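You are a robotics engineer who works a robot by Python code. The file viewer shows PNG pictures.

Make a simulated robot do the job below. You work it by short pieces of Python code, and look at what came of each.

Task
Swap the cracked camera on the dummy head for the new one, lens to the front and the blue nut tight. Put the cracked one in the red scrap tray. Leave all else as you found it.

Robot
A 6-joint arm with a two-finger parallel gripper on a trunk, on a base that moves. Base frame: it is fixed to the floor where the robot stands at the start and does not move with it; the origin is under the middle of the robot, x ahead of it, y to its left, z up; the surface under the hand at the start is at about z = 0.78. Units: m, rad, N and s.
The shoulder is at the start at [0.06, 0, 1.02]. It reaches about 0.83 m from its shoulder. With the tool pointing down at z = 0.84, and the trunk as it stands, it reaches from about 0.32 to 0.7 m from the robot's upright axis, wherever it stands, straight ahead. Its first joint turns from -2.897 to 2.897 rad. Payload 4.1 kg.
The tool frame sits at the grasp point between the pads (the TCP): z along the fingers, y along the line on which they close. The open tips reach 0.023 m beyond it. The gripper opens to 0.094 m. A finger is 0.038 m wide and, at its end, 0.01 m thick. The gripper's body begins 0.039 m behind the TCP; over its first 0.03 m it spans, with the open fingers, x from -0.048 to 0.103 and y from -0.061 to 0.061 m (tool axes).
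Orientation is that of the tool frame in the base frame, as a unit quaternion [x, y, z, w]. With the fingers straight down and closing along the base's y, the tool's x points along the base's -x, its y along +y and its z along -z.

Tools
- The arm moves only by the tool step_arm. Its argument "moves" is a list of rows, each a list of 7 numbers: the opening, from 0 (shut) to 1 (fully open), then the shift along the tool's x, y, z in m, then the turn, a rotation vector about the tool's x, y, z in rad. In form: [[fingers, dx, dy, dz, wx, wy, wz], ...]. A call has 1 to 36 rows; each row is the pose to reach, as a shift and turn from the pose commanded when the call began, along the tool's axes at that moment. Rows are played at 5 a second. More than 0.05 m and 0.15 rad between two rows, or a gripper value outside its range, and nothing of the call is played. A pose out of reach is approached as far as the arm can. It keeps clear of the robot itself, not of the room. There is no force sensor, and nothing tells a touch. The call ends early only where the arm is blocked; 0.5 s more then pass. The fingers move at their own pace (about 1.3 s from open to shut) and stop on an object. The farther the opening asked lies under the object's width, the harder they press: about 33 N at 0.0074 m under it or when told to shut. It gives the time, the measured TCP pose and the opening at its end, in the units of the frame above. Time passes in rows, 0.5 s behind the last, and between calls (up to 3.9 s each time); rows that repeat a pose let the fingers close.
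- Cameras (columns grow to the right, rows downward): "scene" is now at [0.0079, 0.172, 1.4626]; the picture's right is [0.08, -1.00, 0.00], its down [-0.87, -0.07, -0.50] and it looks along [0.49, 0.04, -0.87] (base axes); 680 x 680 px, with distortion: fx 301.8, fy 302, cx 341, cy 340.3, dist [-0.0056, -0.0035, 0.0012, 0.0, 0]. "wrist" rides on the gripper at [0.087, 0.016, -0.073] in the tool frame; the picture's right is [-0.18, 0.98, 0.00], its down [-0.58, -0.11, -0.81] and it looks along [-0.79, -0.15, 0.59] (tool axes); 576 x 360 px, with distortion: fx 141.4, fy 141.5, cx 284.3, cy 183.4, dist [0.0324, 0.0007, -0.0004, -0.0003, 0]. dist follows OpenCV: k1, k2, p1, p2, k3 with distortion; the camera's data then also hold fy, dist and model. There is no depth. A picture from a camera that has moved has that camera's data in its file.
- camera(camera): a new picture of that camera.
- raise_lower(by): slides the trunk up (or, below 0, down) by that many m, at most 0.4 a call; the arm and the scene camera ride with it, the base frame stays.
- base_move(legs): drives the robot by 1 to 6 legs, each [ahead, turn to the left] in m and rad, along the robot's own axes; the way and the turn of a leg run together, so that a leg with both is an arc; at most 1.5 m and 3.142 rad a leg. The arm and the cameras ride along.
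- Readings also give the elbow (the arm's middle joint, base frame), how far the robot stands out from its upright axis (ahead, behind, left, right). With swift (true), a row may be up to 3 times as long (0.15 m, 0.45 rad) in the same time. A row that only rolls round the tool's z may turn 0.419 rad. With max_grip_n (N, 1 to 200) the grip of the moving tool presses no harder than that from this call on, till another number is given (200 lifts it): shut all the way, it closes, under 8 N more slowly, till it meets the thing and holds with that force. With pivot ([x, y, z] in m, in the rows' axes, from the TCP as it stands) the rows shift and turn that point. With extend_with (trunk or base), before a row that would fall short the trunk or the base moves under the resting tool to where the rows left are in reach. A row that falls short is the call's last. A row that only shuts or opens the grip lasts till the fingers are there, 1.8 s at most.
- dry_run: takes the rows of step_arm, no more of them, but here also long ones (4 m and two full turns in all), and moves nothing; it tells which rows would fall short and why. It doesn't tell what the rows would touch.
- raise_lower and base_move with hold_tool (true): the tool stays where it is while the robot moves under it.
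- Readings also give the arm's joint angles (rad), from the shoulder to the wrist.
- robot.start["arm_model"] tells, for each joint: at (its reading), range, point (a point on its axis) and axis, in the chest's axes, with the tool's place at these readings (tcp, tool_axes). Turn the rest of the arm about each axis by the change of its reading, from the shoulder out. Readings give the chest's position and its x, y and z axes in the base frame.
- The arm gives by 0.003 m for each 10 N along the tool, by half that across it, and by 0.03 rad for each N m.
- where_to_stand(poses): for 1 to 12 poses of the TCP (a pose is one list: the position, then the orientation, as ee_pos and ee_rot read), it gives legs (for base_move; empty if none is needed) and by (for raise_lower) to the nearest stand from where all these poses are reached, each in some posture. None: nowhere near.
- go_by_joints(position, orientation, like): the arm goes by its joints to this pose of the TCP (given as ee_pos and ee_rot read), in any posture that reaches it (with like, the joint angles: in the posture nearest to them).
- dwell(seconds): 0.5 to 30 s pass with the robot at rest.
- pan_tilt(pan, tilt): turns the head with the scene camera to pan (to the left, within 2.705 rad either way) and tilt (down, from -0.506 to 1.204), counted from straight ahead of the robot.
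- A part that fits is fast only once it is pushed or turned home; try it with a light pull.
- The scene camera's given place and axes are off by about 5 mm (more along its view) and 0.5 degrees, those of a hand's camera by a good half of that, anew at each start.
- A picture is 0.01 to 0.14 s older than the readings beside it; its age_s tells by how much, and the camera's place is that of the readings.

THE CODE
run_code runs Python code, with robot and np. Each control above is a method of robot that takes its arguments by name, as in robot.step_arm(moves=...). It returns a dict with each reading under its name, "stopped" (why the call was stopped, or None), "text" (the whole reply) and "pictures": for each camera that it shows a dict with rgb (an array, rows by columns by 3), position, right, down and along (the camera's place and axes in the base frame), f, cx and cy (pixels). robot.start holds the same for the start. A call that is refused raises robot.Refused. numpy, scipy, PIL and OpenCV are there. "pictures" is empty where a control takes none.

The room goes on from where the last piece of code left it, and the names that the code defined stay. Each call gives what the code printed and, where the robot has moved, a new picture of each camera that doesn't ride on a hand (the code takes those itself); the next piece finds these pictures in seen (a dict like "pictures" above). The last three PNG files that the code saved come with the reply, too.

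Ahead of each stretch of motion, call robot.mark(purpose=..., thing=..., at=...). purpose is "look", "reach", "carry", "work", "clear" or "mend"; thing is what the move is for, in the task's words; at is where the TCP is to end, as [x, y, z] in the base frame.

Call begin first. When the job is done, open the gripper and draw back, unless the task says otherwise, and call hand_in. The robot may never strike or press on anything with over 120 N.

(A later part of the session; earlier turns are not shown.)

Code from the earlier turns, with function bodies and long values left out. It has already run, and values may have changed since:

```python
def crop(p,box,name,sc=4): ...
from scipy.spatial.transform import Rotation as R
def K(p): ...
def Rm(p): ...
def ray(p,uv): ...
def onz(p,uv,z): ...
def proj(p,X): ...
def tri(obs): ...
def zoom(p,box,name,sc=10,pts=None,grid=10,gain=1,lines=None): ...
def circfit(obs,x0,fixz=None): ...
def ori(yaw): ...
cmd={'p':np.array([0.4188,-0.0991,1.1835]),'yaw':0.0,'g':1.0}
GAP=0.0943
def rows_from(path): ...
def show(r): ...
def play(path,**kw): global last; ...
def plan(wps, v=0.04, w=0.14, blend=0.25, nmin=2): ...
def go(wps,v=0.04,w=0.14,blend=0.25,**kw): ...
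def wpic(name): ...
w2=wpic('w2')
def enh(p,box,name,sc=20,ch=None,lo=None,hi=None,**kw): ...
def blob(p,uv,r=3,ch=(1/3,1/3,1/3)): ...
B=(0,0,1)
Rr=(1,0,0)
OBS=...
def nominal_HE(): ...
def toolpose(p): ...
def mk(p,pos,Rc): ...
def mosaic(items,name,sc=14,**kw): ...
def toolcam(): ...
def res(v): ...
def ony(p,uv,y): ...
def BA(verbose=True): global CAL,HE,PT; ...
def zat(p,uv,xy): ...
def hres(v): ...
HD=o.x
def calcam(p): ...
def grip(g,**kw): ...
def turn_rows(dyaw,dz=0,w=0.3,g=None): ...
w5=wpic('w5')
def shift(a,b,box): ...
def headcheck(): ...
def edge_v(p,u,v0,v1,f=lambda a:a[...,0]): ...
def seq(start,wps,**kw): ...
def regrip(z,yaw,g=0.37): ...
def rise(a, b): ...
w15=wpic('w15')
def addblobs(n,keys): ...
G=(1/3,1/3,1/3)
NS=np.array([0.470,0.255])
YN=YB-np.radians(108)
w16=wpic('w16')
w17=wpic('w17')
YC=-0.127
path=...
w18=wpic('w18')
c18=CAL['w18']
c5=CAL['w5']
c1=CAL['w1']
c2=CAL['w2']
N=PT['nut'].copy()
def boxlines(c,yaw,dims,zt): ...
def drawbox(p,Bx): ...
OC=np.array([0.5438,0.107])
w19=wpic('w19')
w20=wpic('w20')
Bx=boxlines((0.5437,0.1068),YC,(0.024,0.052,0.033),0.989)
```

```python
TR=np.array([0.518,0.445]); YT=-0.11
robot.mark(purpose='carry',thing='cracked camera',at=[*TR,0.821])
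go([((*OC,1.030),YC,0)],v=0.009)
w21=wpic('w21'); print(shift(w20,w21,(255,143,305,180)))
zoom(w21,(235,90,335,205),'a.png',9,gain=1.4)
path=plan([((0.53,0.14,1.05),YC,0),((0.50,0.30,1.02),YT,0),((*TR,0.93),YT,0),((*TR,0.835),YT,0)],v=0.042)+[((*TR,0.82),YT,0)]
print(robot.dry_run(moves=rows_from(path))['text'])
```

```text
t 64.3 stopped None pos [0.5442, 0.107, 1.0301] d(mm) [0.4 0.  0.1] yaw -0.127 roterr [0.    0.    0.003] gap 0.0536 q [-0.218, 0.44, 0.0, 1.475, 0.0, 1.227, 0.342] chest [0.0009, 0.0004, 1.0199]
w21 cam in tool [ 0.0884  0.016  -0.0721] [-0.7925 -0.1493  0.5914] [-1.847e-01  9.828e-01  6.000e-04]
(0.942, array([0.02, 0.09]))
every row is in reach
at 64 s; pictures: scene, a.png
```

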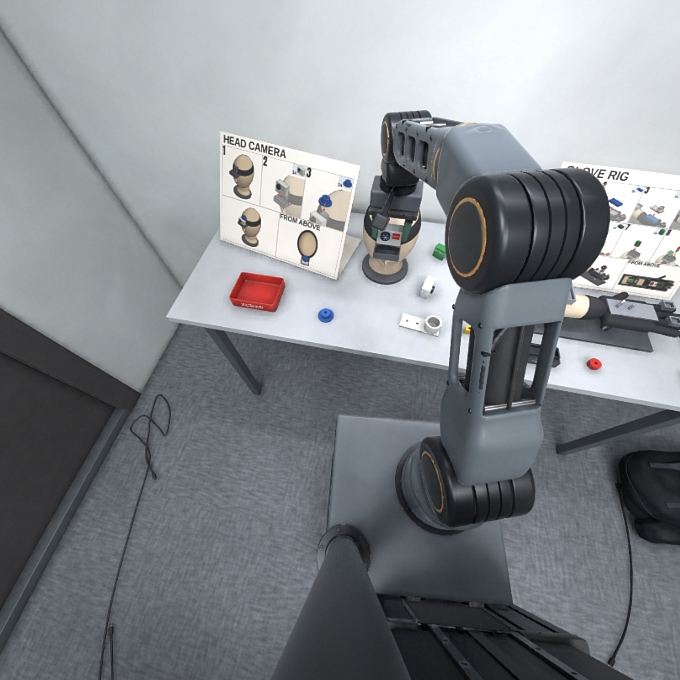

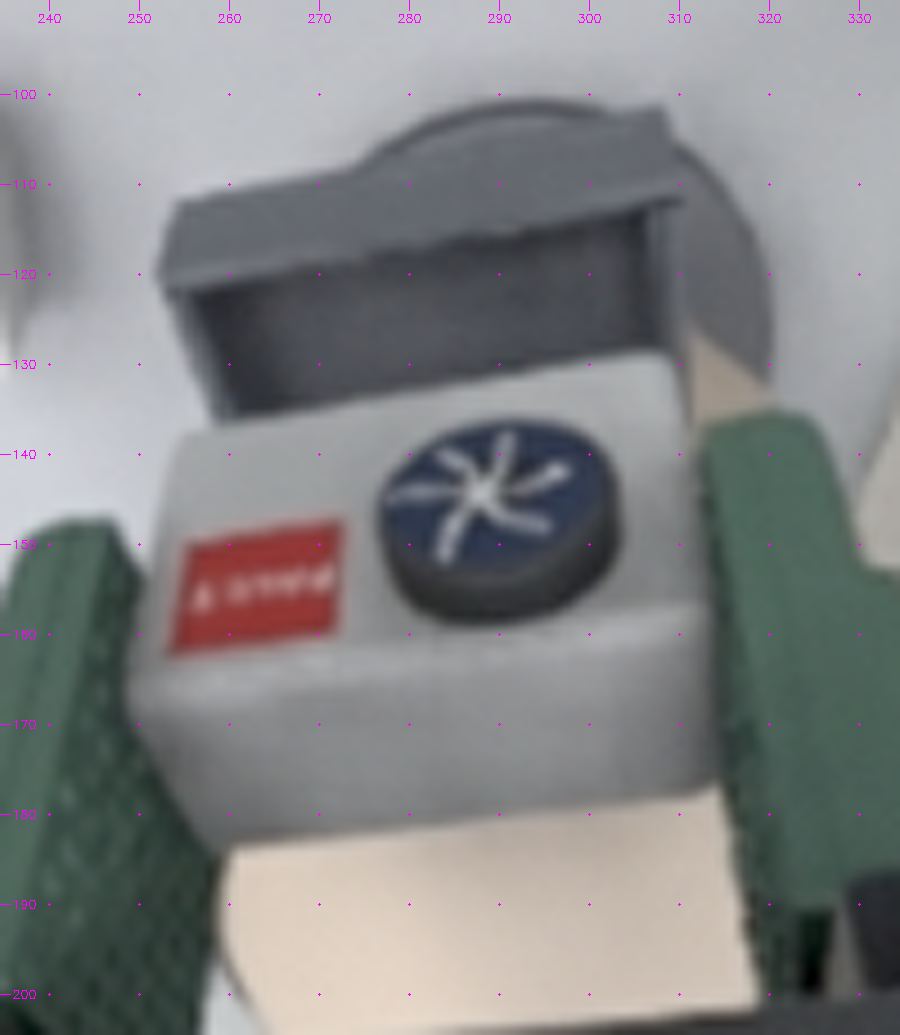

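```python
tc=toolcam()
def onx(p,uv,x):
    o,d=ray(p,uv); return o+d*(x-o[0])/d[0]
bot=onx(tc,(280,133.6),0.0115); print('bottom front edge',bot,'top back',onx(tc,(285,180.7),-0.012))
zt=0.783+bot[2]; print(zt)
path=plan([((0.525,0.15,1.045),YC,0),((0.50,0.31,1.01),YT,0),((*TR,0.94),YT,0),((*TR,zt+0.014),YT,0)],v=0.042)+[((*TR,zt+0.006),YT,0),((*TR,zt+0.002),YT,0),((*TR,zt),YT,0)]
print(len(path),robot.dry_run(moves=rows_from(path))['text'])
play(path)
w22=wpic('w22'); print(shift(w21,w22,(255,143,305,178))); crop(w22,(130,30,430,230),'a.png',4)
```

```text
bottom front edge [ 0.0115     -0.00077419  0.04313959] top back [-0.012      -0.00056071  0.0052601 ]
0.8261395935347942
16 every row is in reach
t 67.9 stopped None pos [0.518, 0.4467, 0.8272] d(mm) [0.  1.7 1.1] yaw -0.11 roterr [ 0.002 -0.    -0.002] gap 0.0536 q [-0.771, 1.265, 0.0, 0.639, 0.003, 1.237, 0.883] chest [0.0009, 0.0005, 1.0199]
w22 cam in tool [ 0.0872  0.0151 -0.0723] [-0.7918 -0.149   0.5923] [-1.852e-01  9.827e-01 -2.000e-04]
(0.903, array([0.03, 0.02]))
at 68 s; pictures: scene, a.png
```

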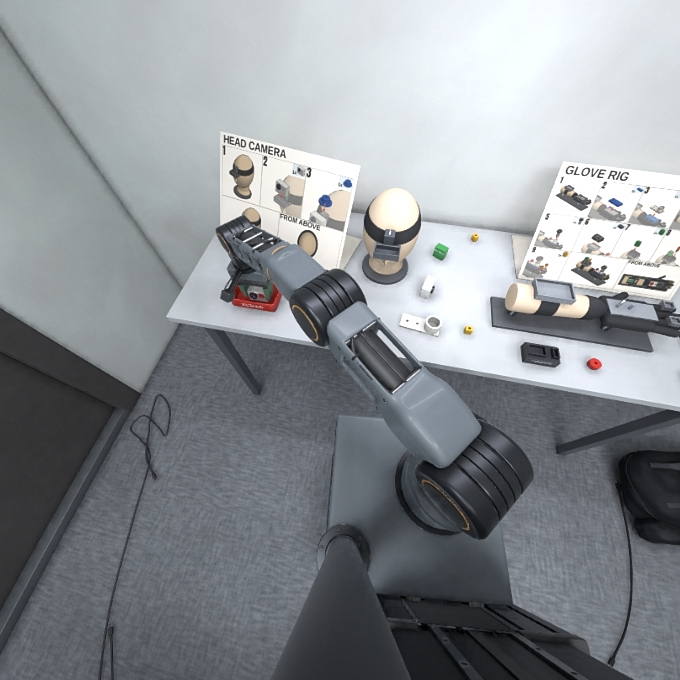

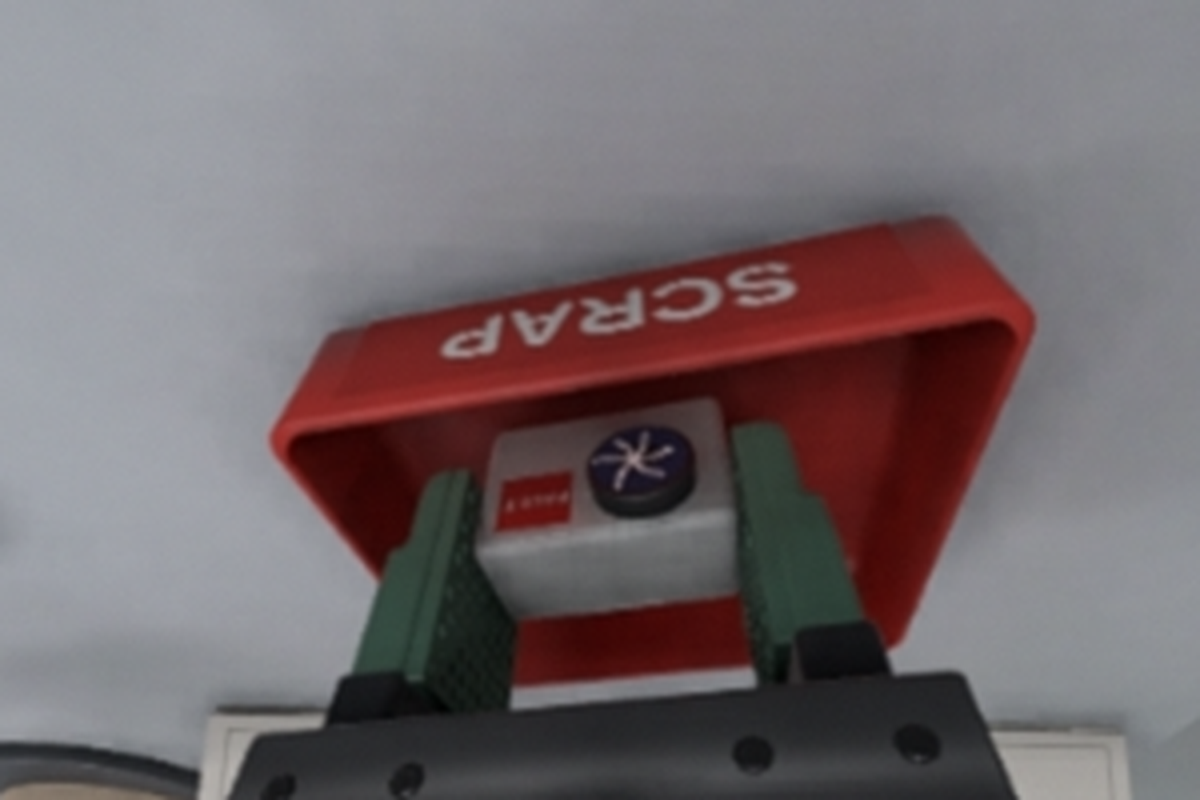

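```python
s22=seen['scene']; headcheck()
c0,c15,cs=CAL['w0'],CAL['w15'],CAL['s0']
NC={}
for n,ob in [('near back',[(cs,(421.6,287.6)),(c0,(321.9,105.9)),(c1,(247.9,95.6)),(c15,(353.5,60)),(c18,(230.3,108.5))]),('near lens',[(cs,(429.2,290.7)),(c0,(314.2,104.4)),(c1,(237.6,97.3)),(c15,(369.3,60.6))]),('far lens',[(cs,(436,277.5)),(c0,(308.7,121.2)),(c1,(246.3,120.3)),(c15,(393.8,3.2))]),('far back',[(cs,(428,274.2)),(c0,(315.7,122.5)),(c1,(255.3,118.7)),(c15,(374,2.3)),(c18,(236.3,132.8))])]:
    X,e=tri(ob);NC[n]=X;print(n,X.round(4),e)
ctr=np.mean(list(NC.values()),0); d=(NC['far lens']+NC['far back']-NC['near lens']-NC['near back'])/2; print(ctr,np.linalg.norm(d),np.arctan2(d[1],d[0]))
YNC=np.arctan2(d[1],d[0])+np.pi/2
Bn=boxlines(ctr[:2],YNC,(0.024,0.053,0.038),0.819)
zoom(w15,(335,0,410,75),'a.png',10,lines=drawbox(c15,Bn))
zoom(w18,(205,90,255,145),'b.png',14,lines=drawbox(c18,Bn))
zoom(s22,(365,220,415,270),'c.png',16,gain=1.4)
```

```text
base (0.984, array([ 0.07, -0.03])) shelf (0.758, array([-0.08,  0.23])) plate (0.953, array([ 0.11, -0.06]))
near back [ 0.5556 -0.0062  0.8163] [array([-0.28,  0.39]), array([0.34, 0.13]), array([-0.09, -0.17]), array([ 0.69, -0.63]), array([-0.3 ,  0.32])]
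near lens [ 0.5469 -0.0283  0.8161] [array([0.42, 0.26]), array([0.5 , 0.09]), array([-0.09, -0.09]), array([ 0.22, -0.53])]
far lens [ 0.5949 -0.0477  0.8176] [array([-0.49,  0.07]), array([ 0.12, -0.05]), array([-0.11, -0.21]), array([ 2.09, -1.56])]
far back [ 0.6037 -0.025   0.8181] [array([-0.79,  0.44]), array([ 0.21, -0.01]), array([ 0.21, -0.02]), array([ 1.93, -1.46]), array([-0.59,  0.31])]
[ 0.57524929 -0.02679906  0.81700793] 0.05175193441754871 -0.3792137701215165
at 68 s; pictures: a.png, b.png, c.png
```

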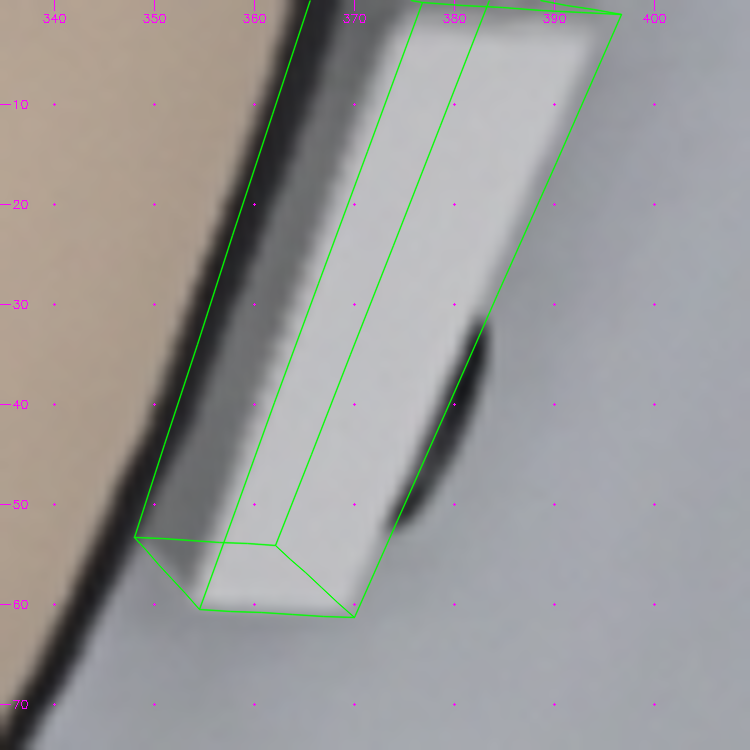

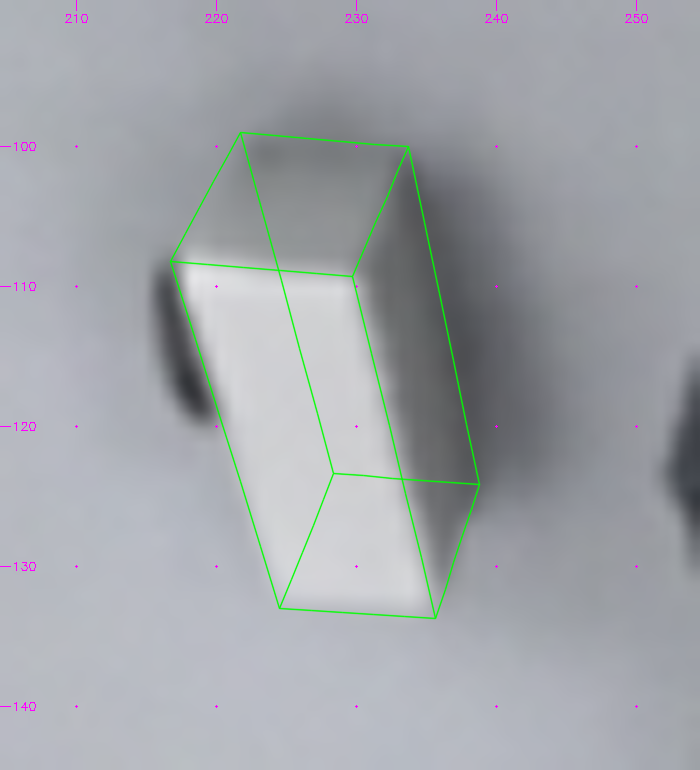

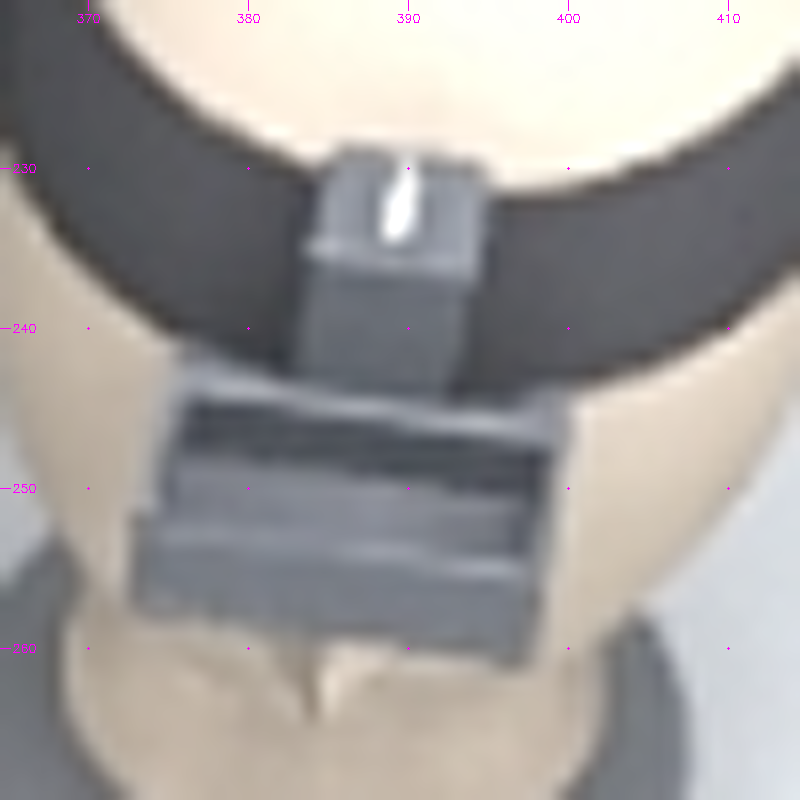

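```python
def boxpts(lo,hi,st=0.01):
    g=[np.linspace(a,b,max(2,int((b-a)/st)+1)) for a,b in zip(lo,hi)]; return np.array(np.meshgrid(*g)).reshape(3,-1).T
HAND=np.vstack([boxpts((-.048,-.066,-.16),(.035,.066,-.039)),boxpts((.035,-.005,-.14),(.11,.04,-.05)),boxpts((-.06,-.065,-.23),(.06,.065,-.16))])
th,ph=np.meshgrid(np.linspace(0,2*np.pi,60),np.linspace(0,np.pi,30)); Rh=R.from_euler('z',-.127)
OBST=np.vstack([HD[:3]+Rh.apply(np.c_[(np.cos(th)*np.sin(ph)).ravel(),(np.sin(th)*np.sin(ph)).ravel(),np.cos(ph).ravel()]*(HD[3:]+.004)),
 np.r_[0.5437,0.1068,0]+Rh.apply(boxpts((-.017,-.03,.945),(.04,.03,.99),.006)),
 np.array([np.array([.597,.234,.783])+a*np.array([.139,-.052,.26])+b*np.array([.14,.394,0]) for a in np.linspace(0,1,30) for b in np.linspace(0,1,40)])])
from scipy.spatial import cKDTree
OT=cKDTree(OBST)
def clear(path):
    return [int(1000*OT.query(ori(y).apply(np.vstack([HAND,boxpts((-.019,-g*GAP/2-.014,-.039),(.019,g*GAP/2+.014,.023))]))+p)[0].min()) for p,y,g in path]
NCc=ctr[:2].copy()
p=cmd['p'].copy()
path=seq((p,YT,0.68),[((*TR,0.93),YT,0.68),((0.43,0.30,0.94),0.25,0.74),((0.385,0.09,0.93),0.75,0.78),((0.47,-0.05,0.91),1.1,0.78),((*NCc,0.895),YNC,0.78),((*NCc,0.862),YNC,0.78)],v=0.044)
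print(len(path),clear(path),clear([(np.r_[NCc,0.823],YNC,.78)]))
robot.mark(purpose='clear',thing='cracked camera',at=[*TR,0.90])
grip(0.68)
w23=wpic('w23'); print(shift(w22,w23,(258,143,305,178)))
print(robot.dry_run(moves=rows_from(path))['text'])
if min(clear(path))>=15:
    robot.mark(purpose='reach',thing='new camera',at=[*NCc,0.823])
    play(path); w24=wpic('w24'); crop(w24,(0,0,576,360),'a.png',2)
    c24=calcam(w24); Bn=boxlines(NCc,YNC,(0.024,0.053,0.038),0.818); zoom(w24,(235,85,335,185),'b.png',10,gain=1.2,lines=drawbox(c24,Bn))
```

```text
19 [121, 136, 156, 168, 162, 131, 101, 75, 55, 51, 46, 40, 50, 62, 71, 61, 34, 18, 17] [17]
t 68.6 stopped None pos [0.518, 0.4467, 0.827] d(mm) [0.  1.7 0.9] yaw -0.11 roterr [ 0.002 -0.    -0.002] gap 0.0643 q [-0.771, 1.265, 0.0, 0.637, 0.003, 1.237, 0.883] chest [0.0008, 0.0005, 1.0199]
w23 cam in tool [ 0.0873  0.0152 -0.0723] [-0.7921 -0.149   0.5919] [-1.851e-01  9.828e-01 -2.000e-04]
(0.992, array([0.06, 0.17]))
every row is in reach
t 72.9 stopped None pos [0.5724, -0.0253, 0.8618] d(mm) [-2.8  1.5 -0.2] yaw 1.192 roterr [0.    0.    0.004] gap 0.0734 q [0.049, 0.726, 0.0, 1.552, 0.0, 0.866, -1.243] chest [0.0007, 0.0003, 1.02]
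w24 cam in tool [ 0.0885  0.016  -0.0709] [-0.7929 -0.1488  0.591 ] [-1.848e-01  9.828e-01 -4.000e-04]
at 73 s; pictures: scene, a.png, b.png
```

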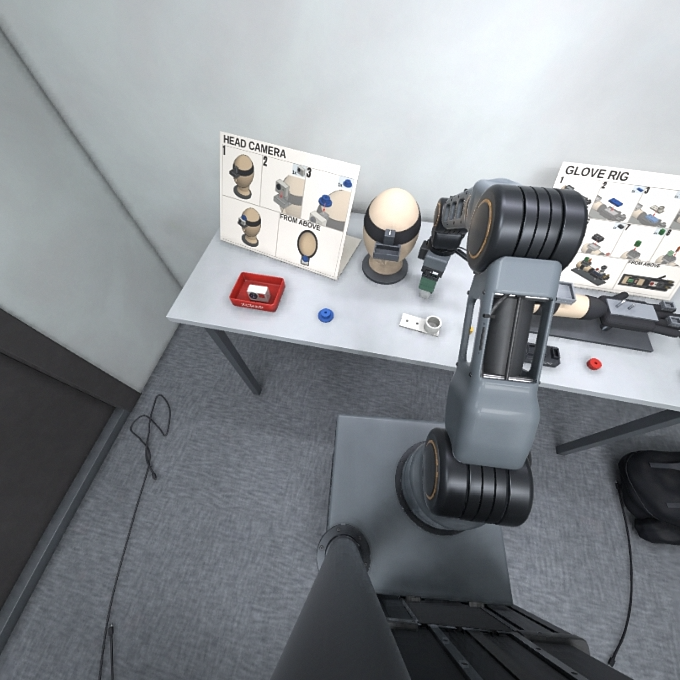

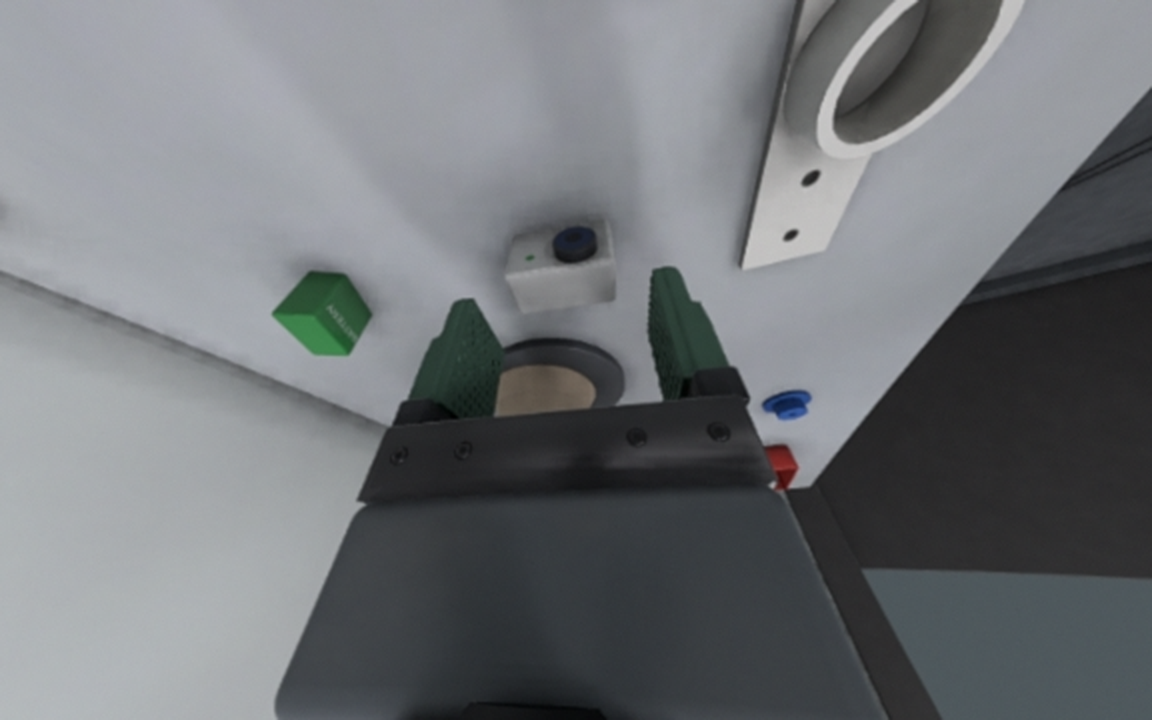

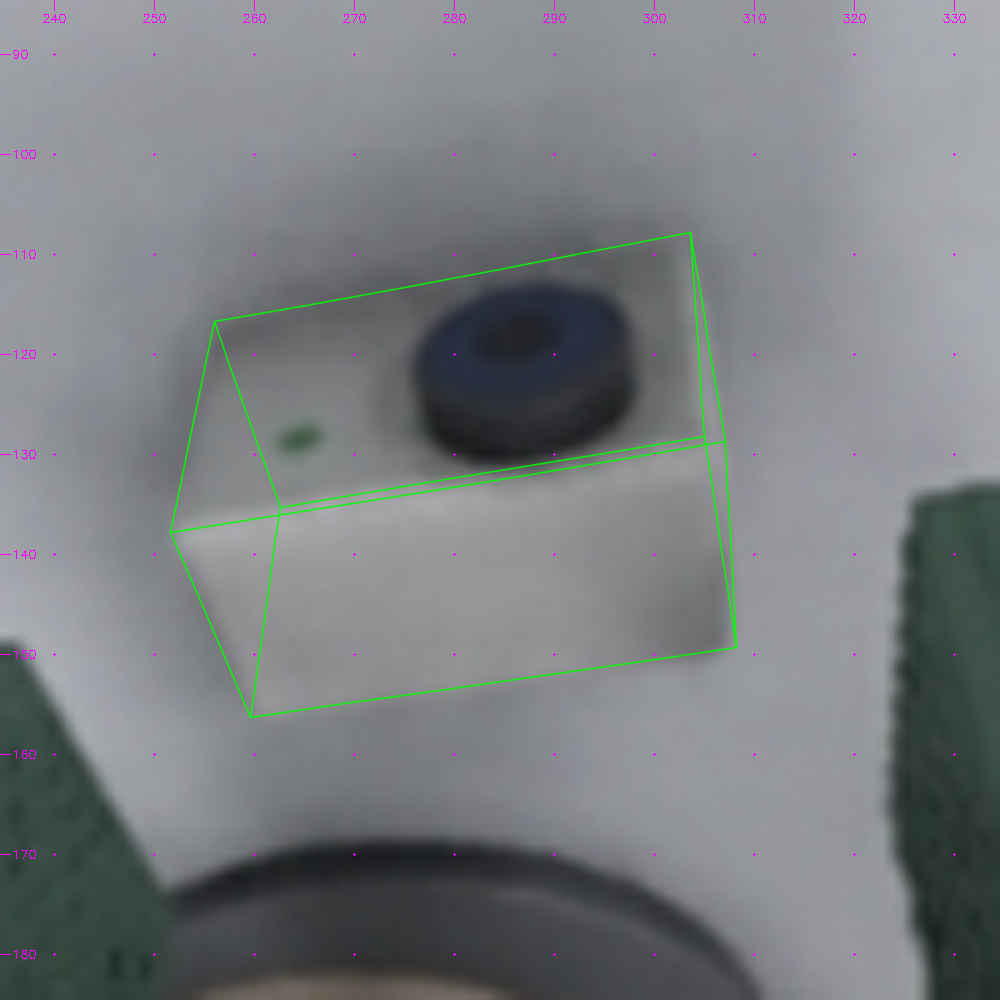

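```python
headcheck()
go([((*NCc,0.8232),YNC,0.70)],v=0.014)
w25=wpic('w25')
def inhand(p,name,off=(0,0,0),dy=0):
    Bt=np.array([[sx*.012+off[0],sy*.0265+off[1],off[2]+.0048+k*.038] for k in (0,1) for sx,sy in((-1,-1),(-1,1),(1,1),(1,-1))])
    return drawbox(toolcam(),Bt)
zoom(w25,(235,115,335,205),'a.png',10,gain=1.3,lines=inhand(w25,''))
zoom(w21,(235,115,335,205),'b.png',10,gain=1.3,lines=inhand(w21,''))
```

```text
base (0.958, array([0.15, 0.09])) shelf (0.741, array([-0.09,  0.35])) plate (0.977, array([-0.05, -0.02]))
t 75.0 stopped None pos [0.5738, -0.0265, 0.8239] d(mm) [-1.4  0.3  0.7] yaw 1.192 roterr [0.    0.    0.004] gap 0.0655 q [0.051, 0.801, 0.0, 1.546, 0.0, 0.794, -1.244] chest [0.0008, 0.0004, 1.0199]
w25 cam in tool [ 0.087   0.0159 -0.0731] [-0.7929 -0.1486  0.5909] [-1.848e-01  9.828e-01 -8.000e-04]
at 75 s; pictures: scene, a.png, b.png
```

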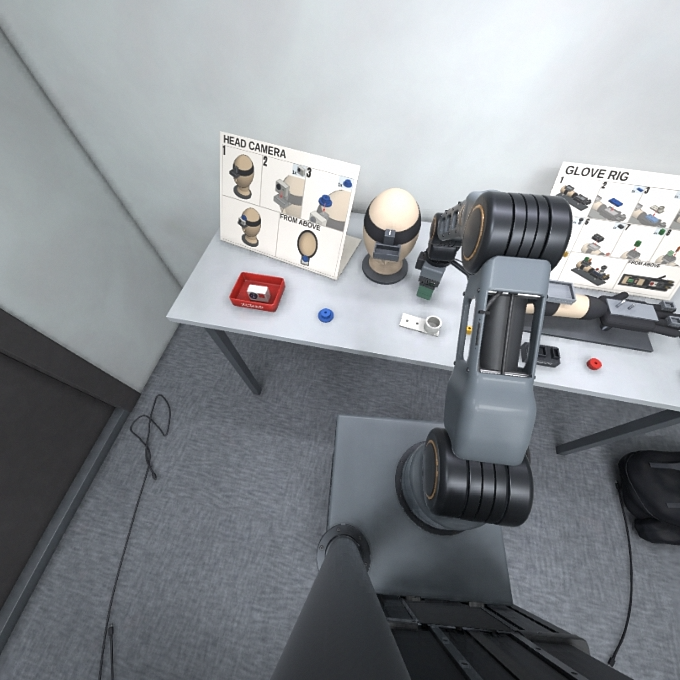

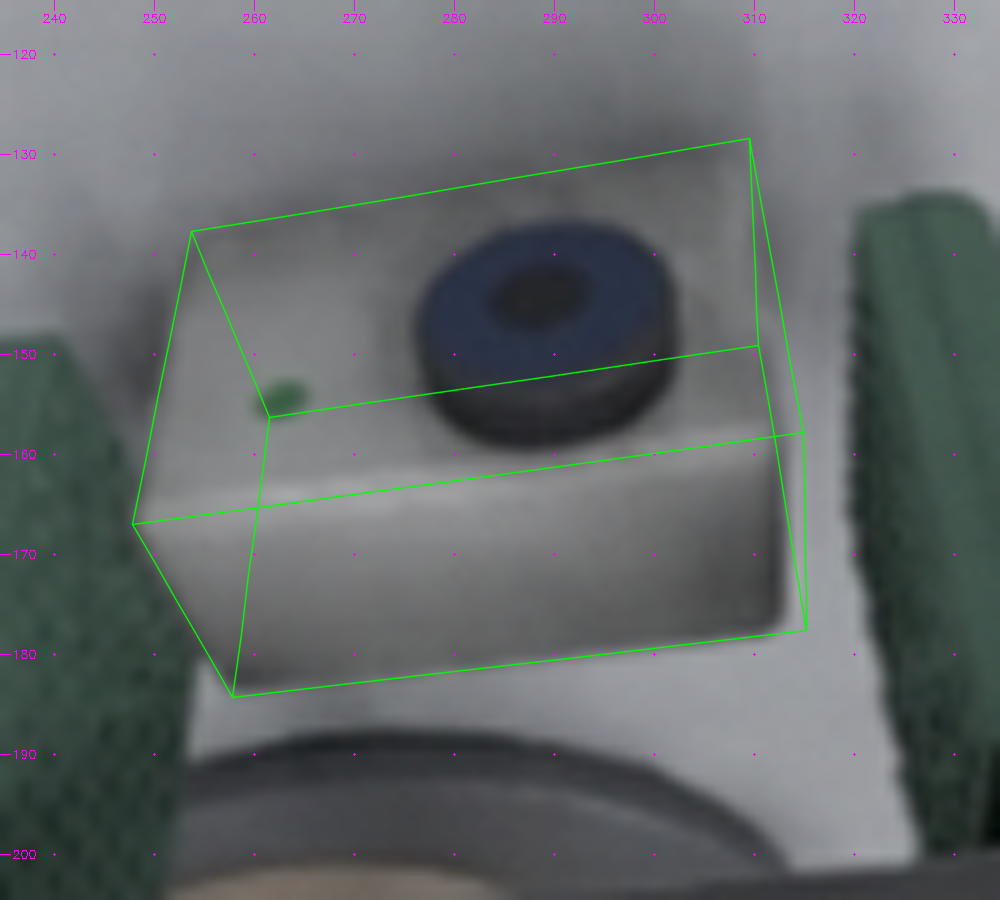

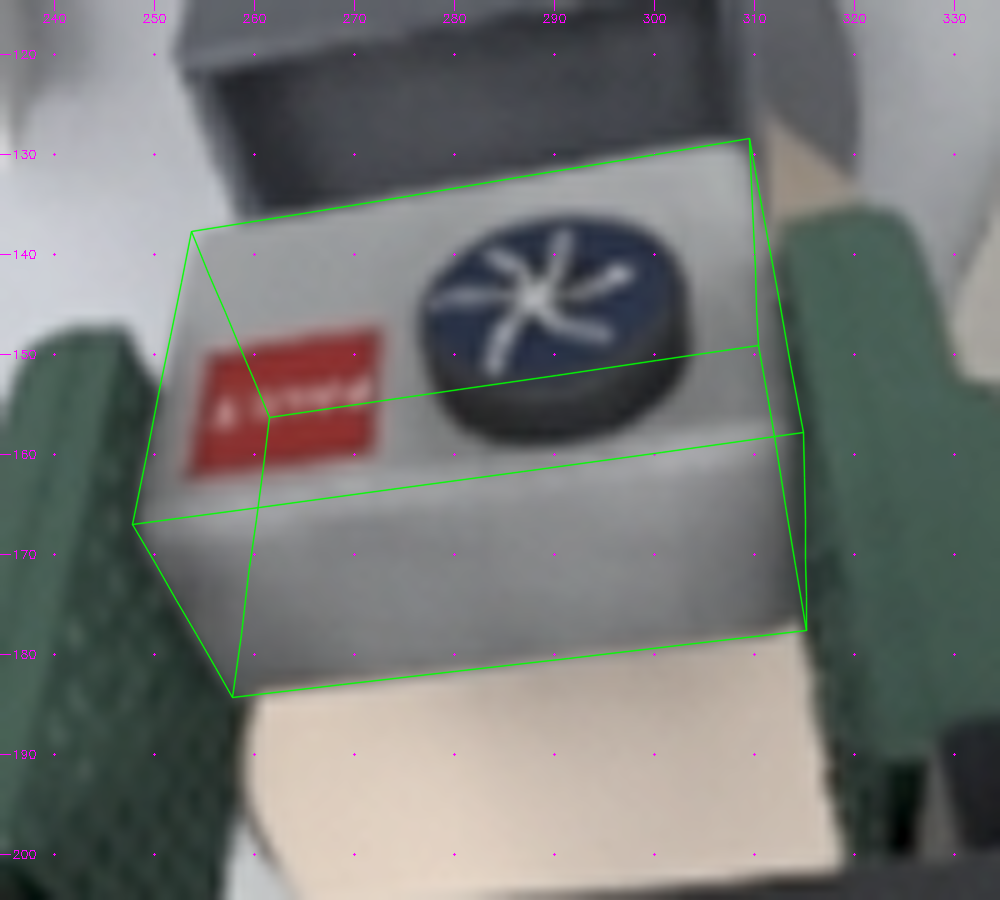

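```python
grip(0.0)
w26=wpic('w26')
robot.mark(purpose='carry',thing='new camera',at=[*OC,0.992])
path=plan([((*NCc,0.87),YNC,0),((0.53,-0.045,0.97),0.75,0),((0.515,0.03,1.055),0.15,0),((0.538,0.107,1.05),YC,0),((*OC,1.03),YC,0),((*OC,1.014),YC,0)],v=0.04,w=0.135)
print(len(path),clear(path)); print(np.array([np.r_[p,y] for p,y,g in path]).round(3))
```

```text
t 76.2 stopped None pos [0.5738, -0.0265, 0.8238] d(mm) [-1.4  0.3  0.6] yaw 1.192 roterr [0.    0.    0.004] gap 0.0533 q [0.051, 0.801, 0.0, 1.546, 0.0, 0.794, -1.244] chest [0.0008, 0.0003, 1.0199]
w26 cam in tool [ 0.0869  0.016  -0.0732] [-0.7928 -0.1486  0.5911] [-1.848e-01  9.828e-01 -7.000e-04]
14 [17, 21, 33, 37, 34, 38, 49, 60, 49, 42, 39, 36, 16, 2]
[[ 0.575 -0.027  0.838  1.192]
 [ 0.572 -0.028  0.867  1.161]
 [ 0.56  -0.033  0.902  1.047]
 [ 0.548 -0.037  0.931  0.922]
 [ 0.538 -0.036  0.956  0.797]
 [ 0.531 -0.03   0.978  0.672]
 [ 0.525 -0.019  0.998  0.546]
 [ 0.522 -0.004  1.017  0.421]
 [ 0.52   0.013  1.033  0.296]
 [ 0.52   0.034  1.046  0.171]
 [ 0.524  0.06   1.052  0.045]
 [ 0.535  0.094  1.049 -0.08 ]
 [ 0.543  0.107  1.029 -0.127]
 [ 0.544  0.107  1.014 -0.127]]
at 76 s; pictures: scene
```

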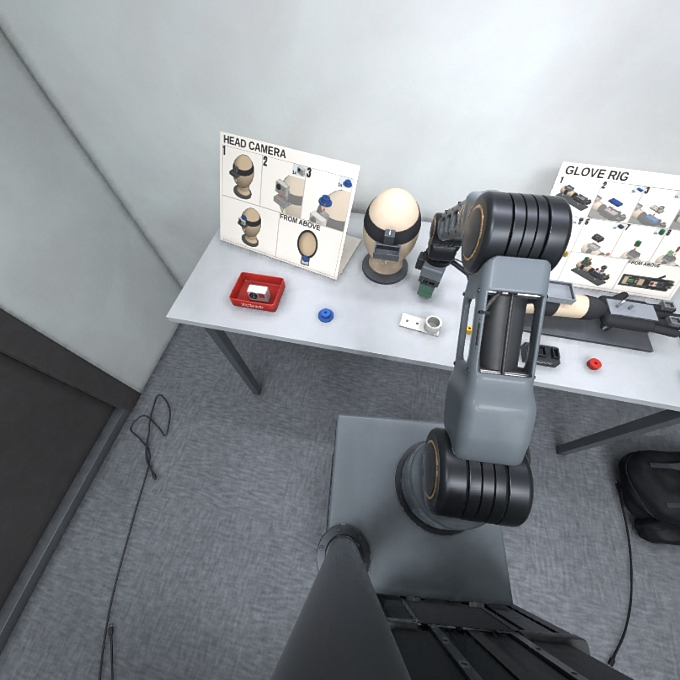

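```python
path=plan([((*NCc,0.87),YNC,0),((0.53,-0.045,0.97),0.75,0),((0.515,0.03,1.055),0.15,0),((0.536,0.107,1.055),YC,0),((0.5425,0.107,1.037),YC,0)],v=0.036,w=0.135)+[((*OC,1.030),YC,0)]
play(path)
w27=wpic('w27')
print('mount',shift(w21,w27,(248,104,315,128)),'cam',shift(w21,w27,(274,134,306,162)),'far',shift(w21,w27,(150,5,240,60)))
mosaic([(w21,(235,95,335,195)),(w27,(235,95,335,195))],'a.png',7,gain=1.4)
zoom(w27,(235,95,335,195),'b.png',10,gain=1.3,lines=inhand(w27,''))
```

```text
t 79.7 stopped None pos [0.5435, 0.1071, 1.0312] d(mm) [-0.3  0.1  1.2] yaw -0.127 roterr [0.004 0.002 0.001] gap 0.0533 q [-0.218, 0.44, 0.0, 1.473, 0.003, 1.227, 0.342] chest [0.0008, 0.0003, 1.0199]
w27 cam in tool [ 0.0874  0.0151 -0.0706] [-0.7936 -0.149   0.5899] [-0.1834  0.9831  0.0017]
mount (0.992, array([-0.63, -0.76])) cam (0.885, array([0.25, 0.18])) far (0.997, array([-0.76, -0.12]))
at 80 s; pictures: scene, a.png, b.png
```

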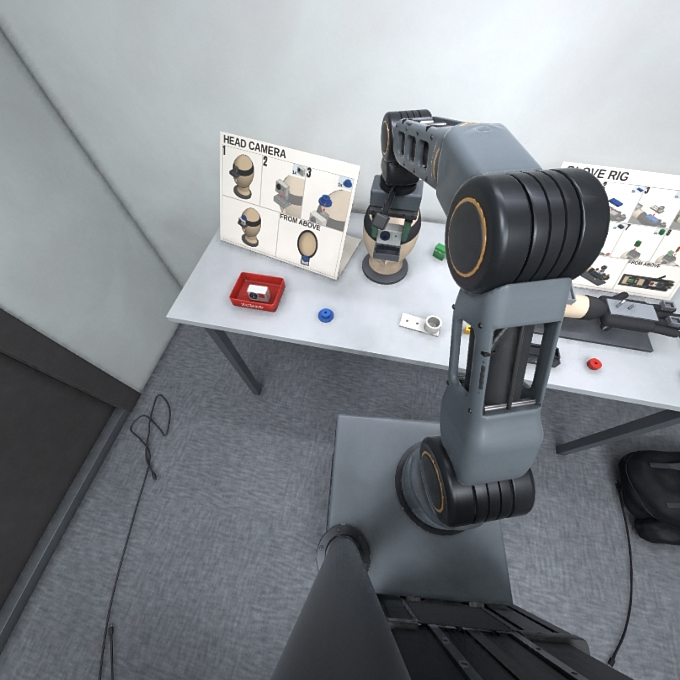

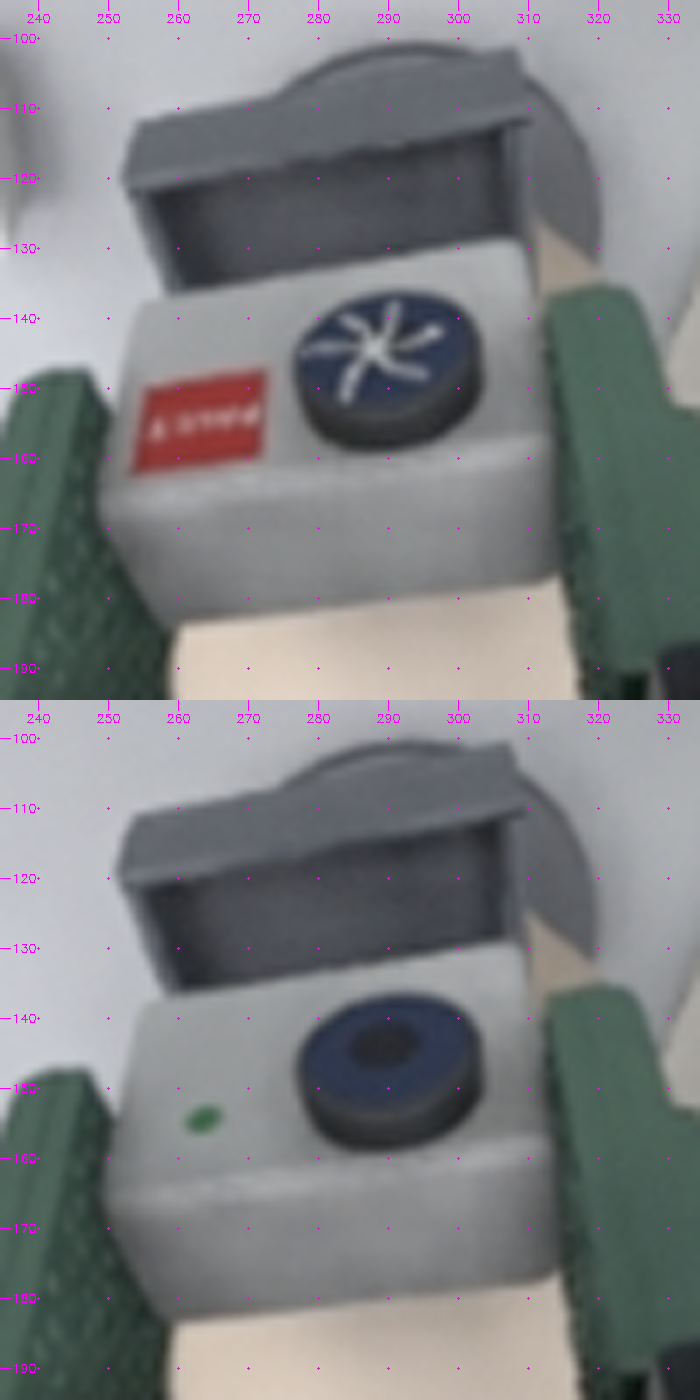

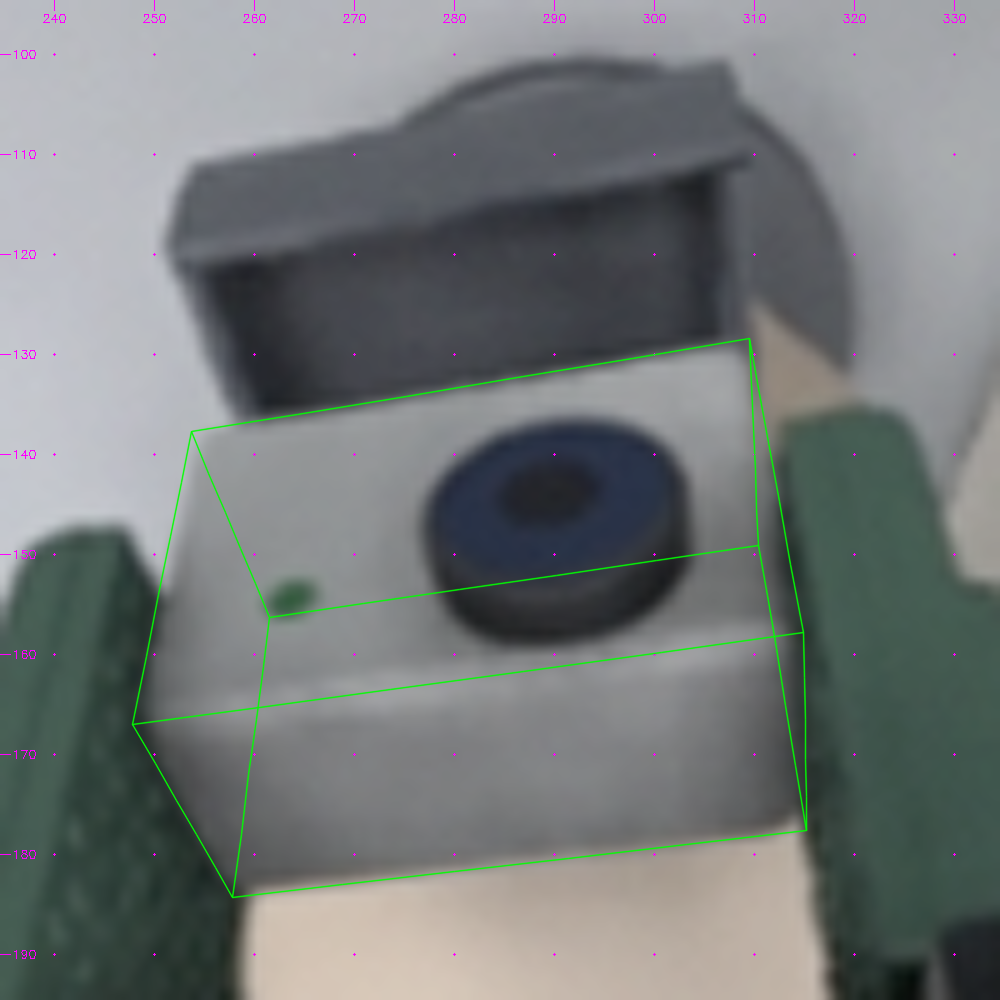

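```python
path=[((*OC,z),YC,0) for z in (1.025,1.018,1.011,1.006,1.002,0.998,0.995,0.9925,0.991)]
play(path)
w28=wpic('w28')
print('mount',shift(w20,w28,(245,124,275,146)),'cam',shift(w27,w28,(255,145,306,170)))
mosaic([(w20,(235,115,335,205)),(w28,(235,115,335,205))],'a.png',8,gain=1.4)
```

```text
t 81.5 stopped None pos [0.5424, 0.1076, 0.9935] d(mm) [-1.4  0.6  2.5] yaw -0.127 roterr [0.    0.    0.003] gap 0.0533 q [-0.218, 0.473, 0.0, 1.538, 0.002, 1.129, 0.342] chest [0.0005, 0.0004, 1.02]
w28 cam in tool [ 0.0873  0.0162 -0.0724] [-0.7933 -0.149   0.5903] [-0.1858  0.9827 -0.0018]
mount (0.99, array([ 0.16, -0.15])) cam (0.976, array([-0.02,  0.08]))
at 82 s; pictures: scene, a.png
```

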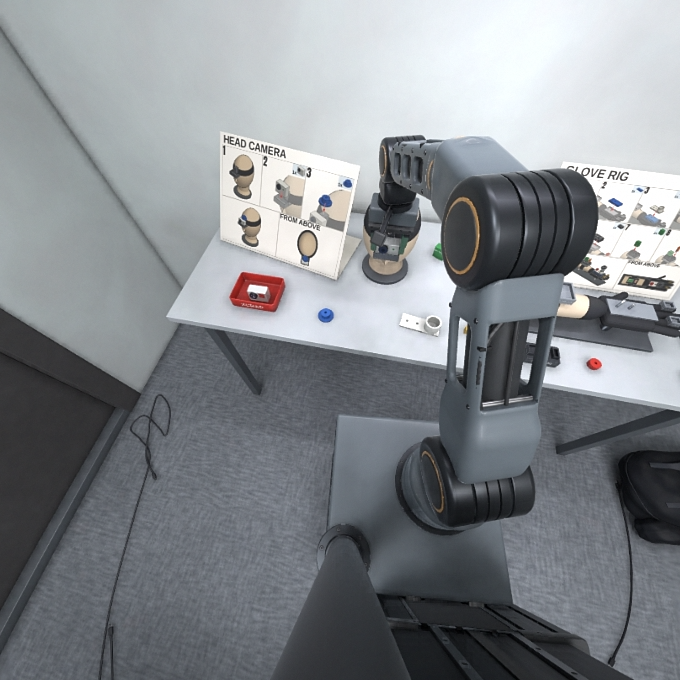

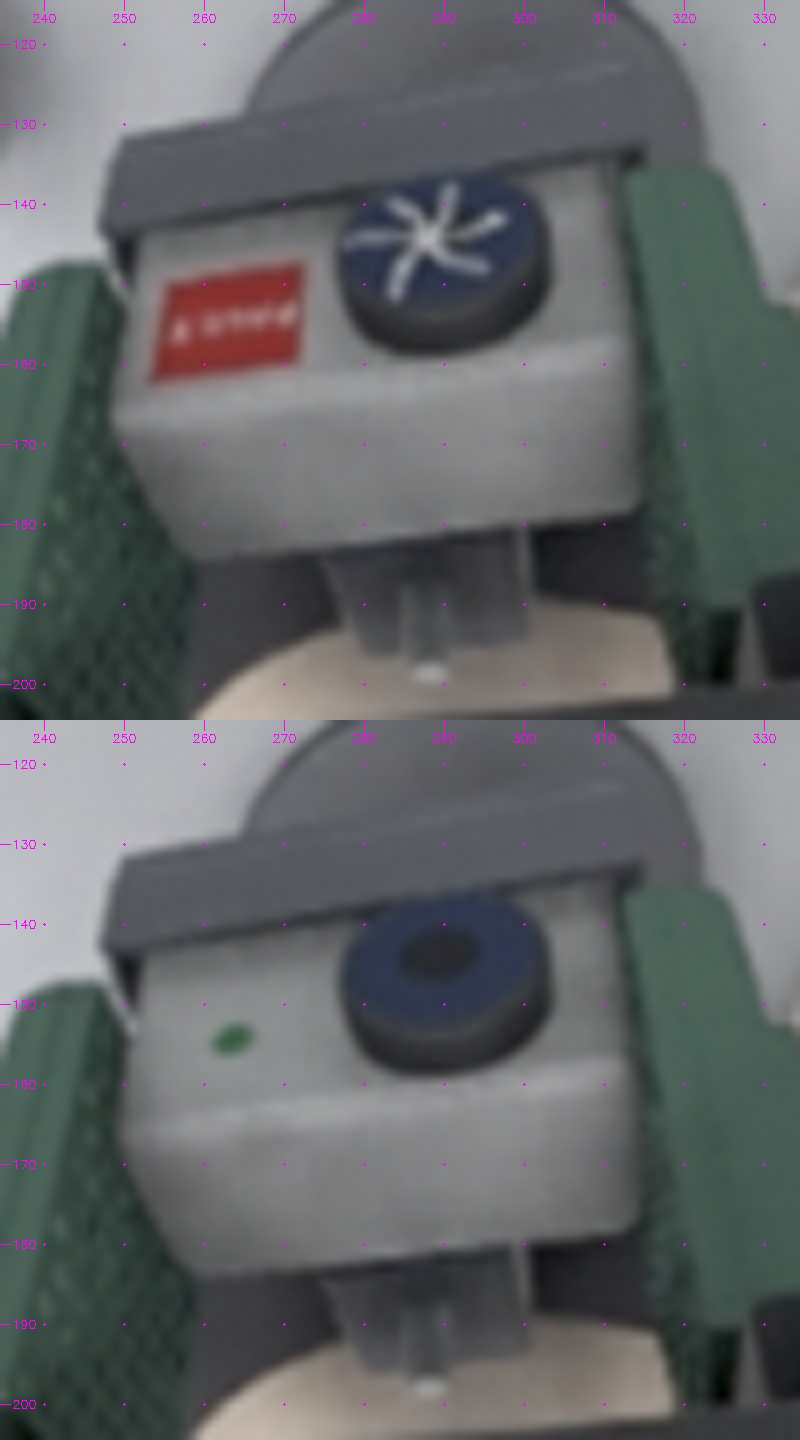

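```python
robot.mark(purpose='clear',thing='new camera',at=[*OC,1.04])
grip(0.70)
w29=wpic('w29'); print('cam after release',shift(w28,w29,(258,145,306,170)),'mount',shift(w28,w29,(252,124,275,142)))
robot.mark(purpose='reach',thing='blue nut',at=[*NS,0.8095])
path=plan([((*OC,1.05),YC,0.70),((0.49,0.19,1.05),0.3,0.6),((*NS,0.95),0.9,0.5),((*NS,0.88),YN,0.45),((*NS,0.825),YN,0.45)],v=0.04,w=0.14)+[((*NS,z),YN,0.45) for z in (0.816,0.811,0.8095)]
print(len(path),clear(path))
play(path)
w30=wpic('w30'); print(blob(w30,(283.,166.5),5,B), shift(w17,w30,(272,132,293,177)))
mosaic([(w17,(235,115,335,205)),(w30,(235,115,335,205))],'a.png',8,gain=1.4)
```

```text
t 82.4 stopped None pos [0.543, 0.1061, 0.9908] d(mm) [-0.8 -0.9 -0.2] yaw -0.127 roterr [-0.002  0.     0.003] gap 0.0657 q [-0.216, 0.476, 0.0, 1.541, 0.0, 1.124, 0.342] chest [0.0007, 0.0004, 1.0199]
w29 cam in tool [ 0.0876  0.0158 -0.0726] [-0.7921 -0.1484  0.5921] [-0.1851  0.9827 -0.0013]
cam after release (0.99, array([1.09, 2.6 ])) mount (0.996, array([-0.05,  1.72]))
17 [2, 21, 36, 36, 29, 34, 49, 54, 49, 53, 56, 58, 45, 44, 43, 43, 43]
t 86.0 stopped None pos [0.4709, 0.2556, 0.8082] d(mm) [ 0.9  0.6 -1.3] yaw 1.128 roterr [-0.005 -0.003 -0.002] gap 0.0425 q [-0.56, 0.754, 0.0, 1.698, -0.007, 0.689, -0.56] chest [0.0008, 0.0004, 1.0199]
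w30 cam in tool [ 0.0895  0.0163 -0.0726] [-0.7938 -0.1487  0.5898] [-0.1832  0.9831  0.0011]
(np.float64(281.48), np.float64(165.73)) (0.992, array([-1.42, -0.52]))
at 86 s; pictures: scene, a.png
```

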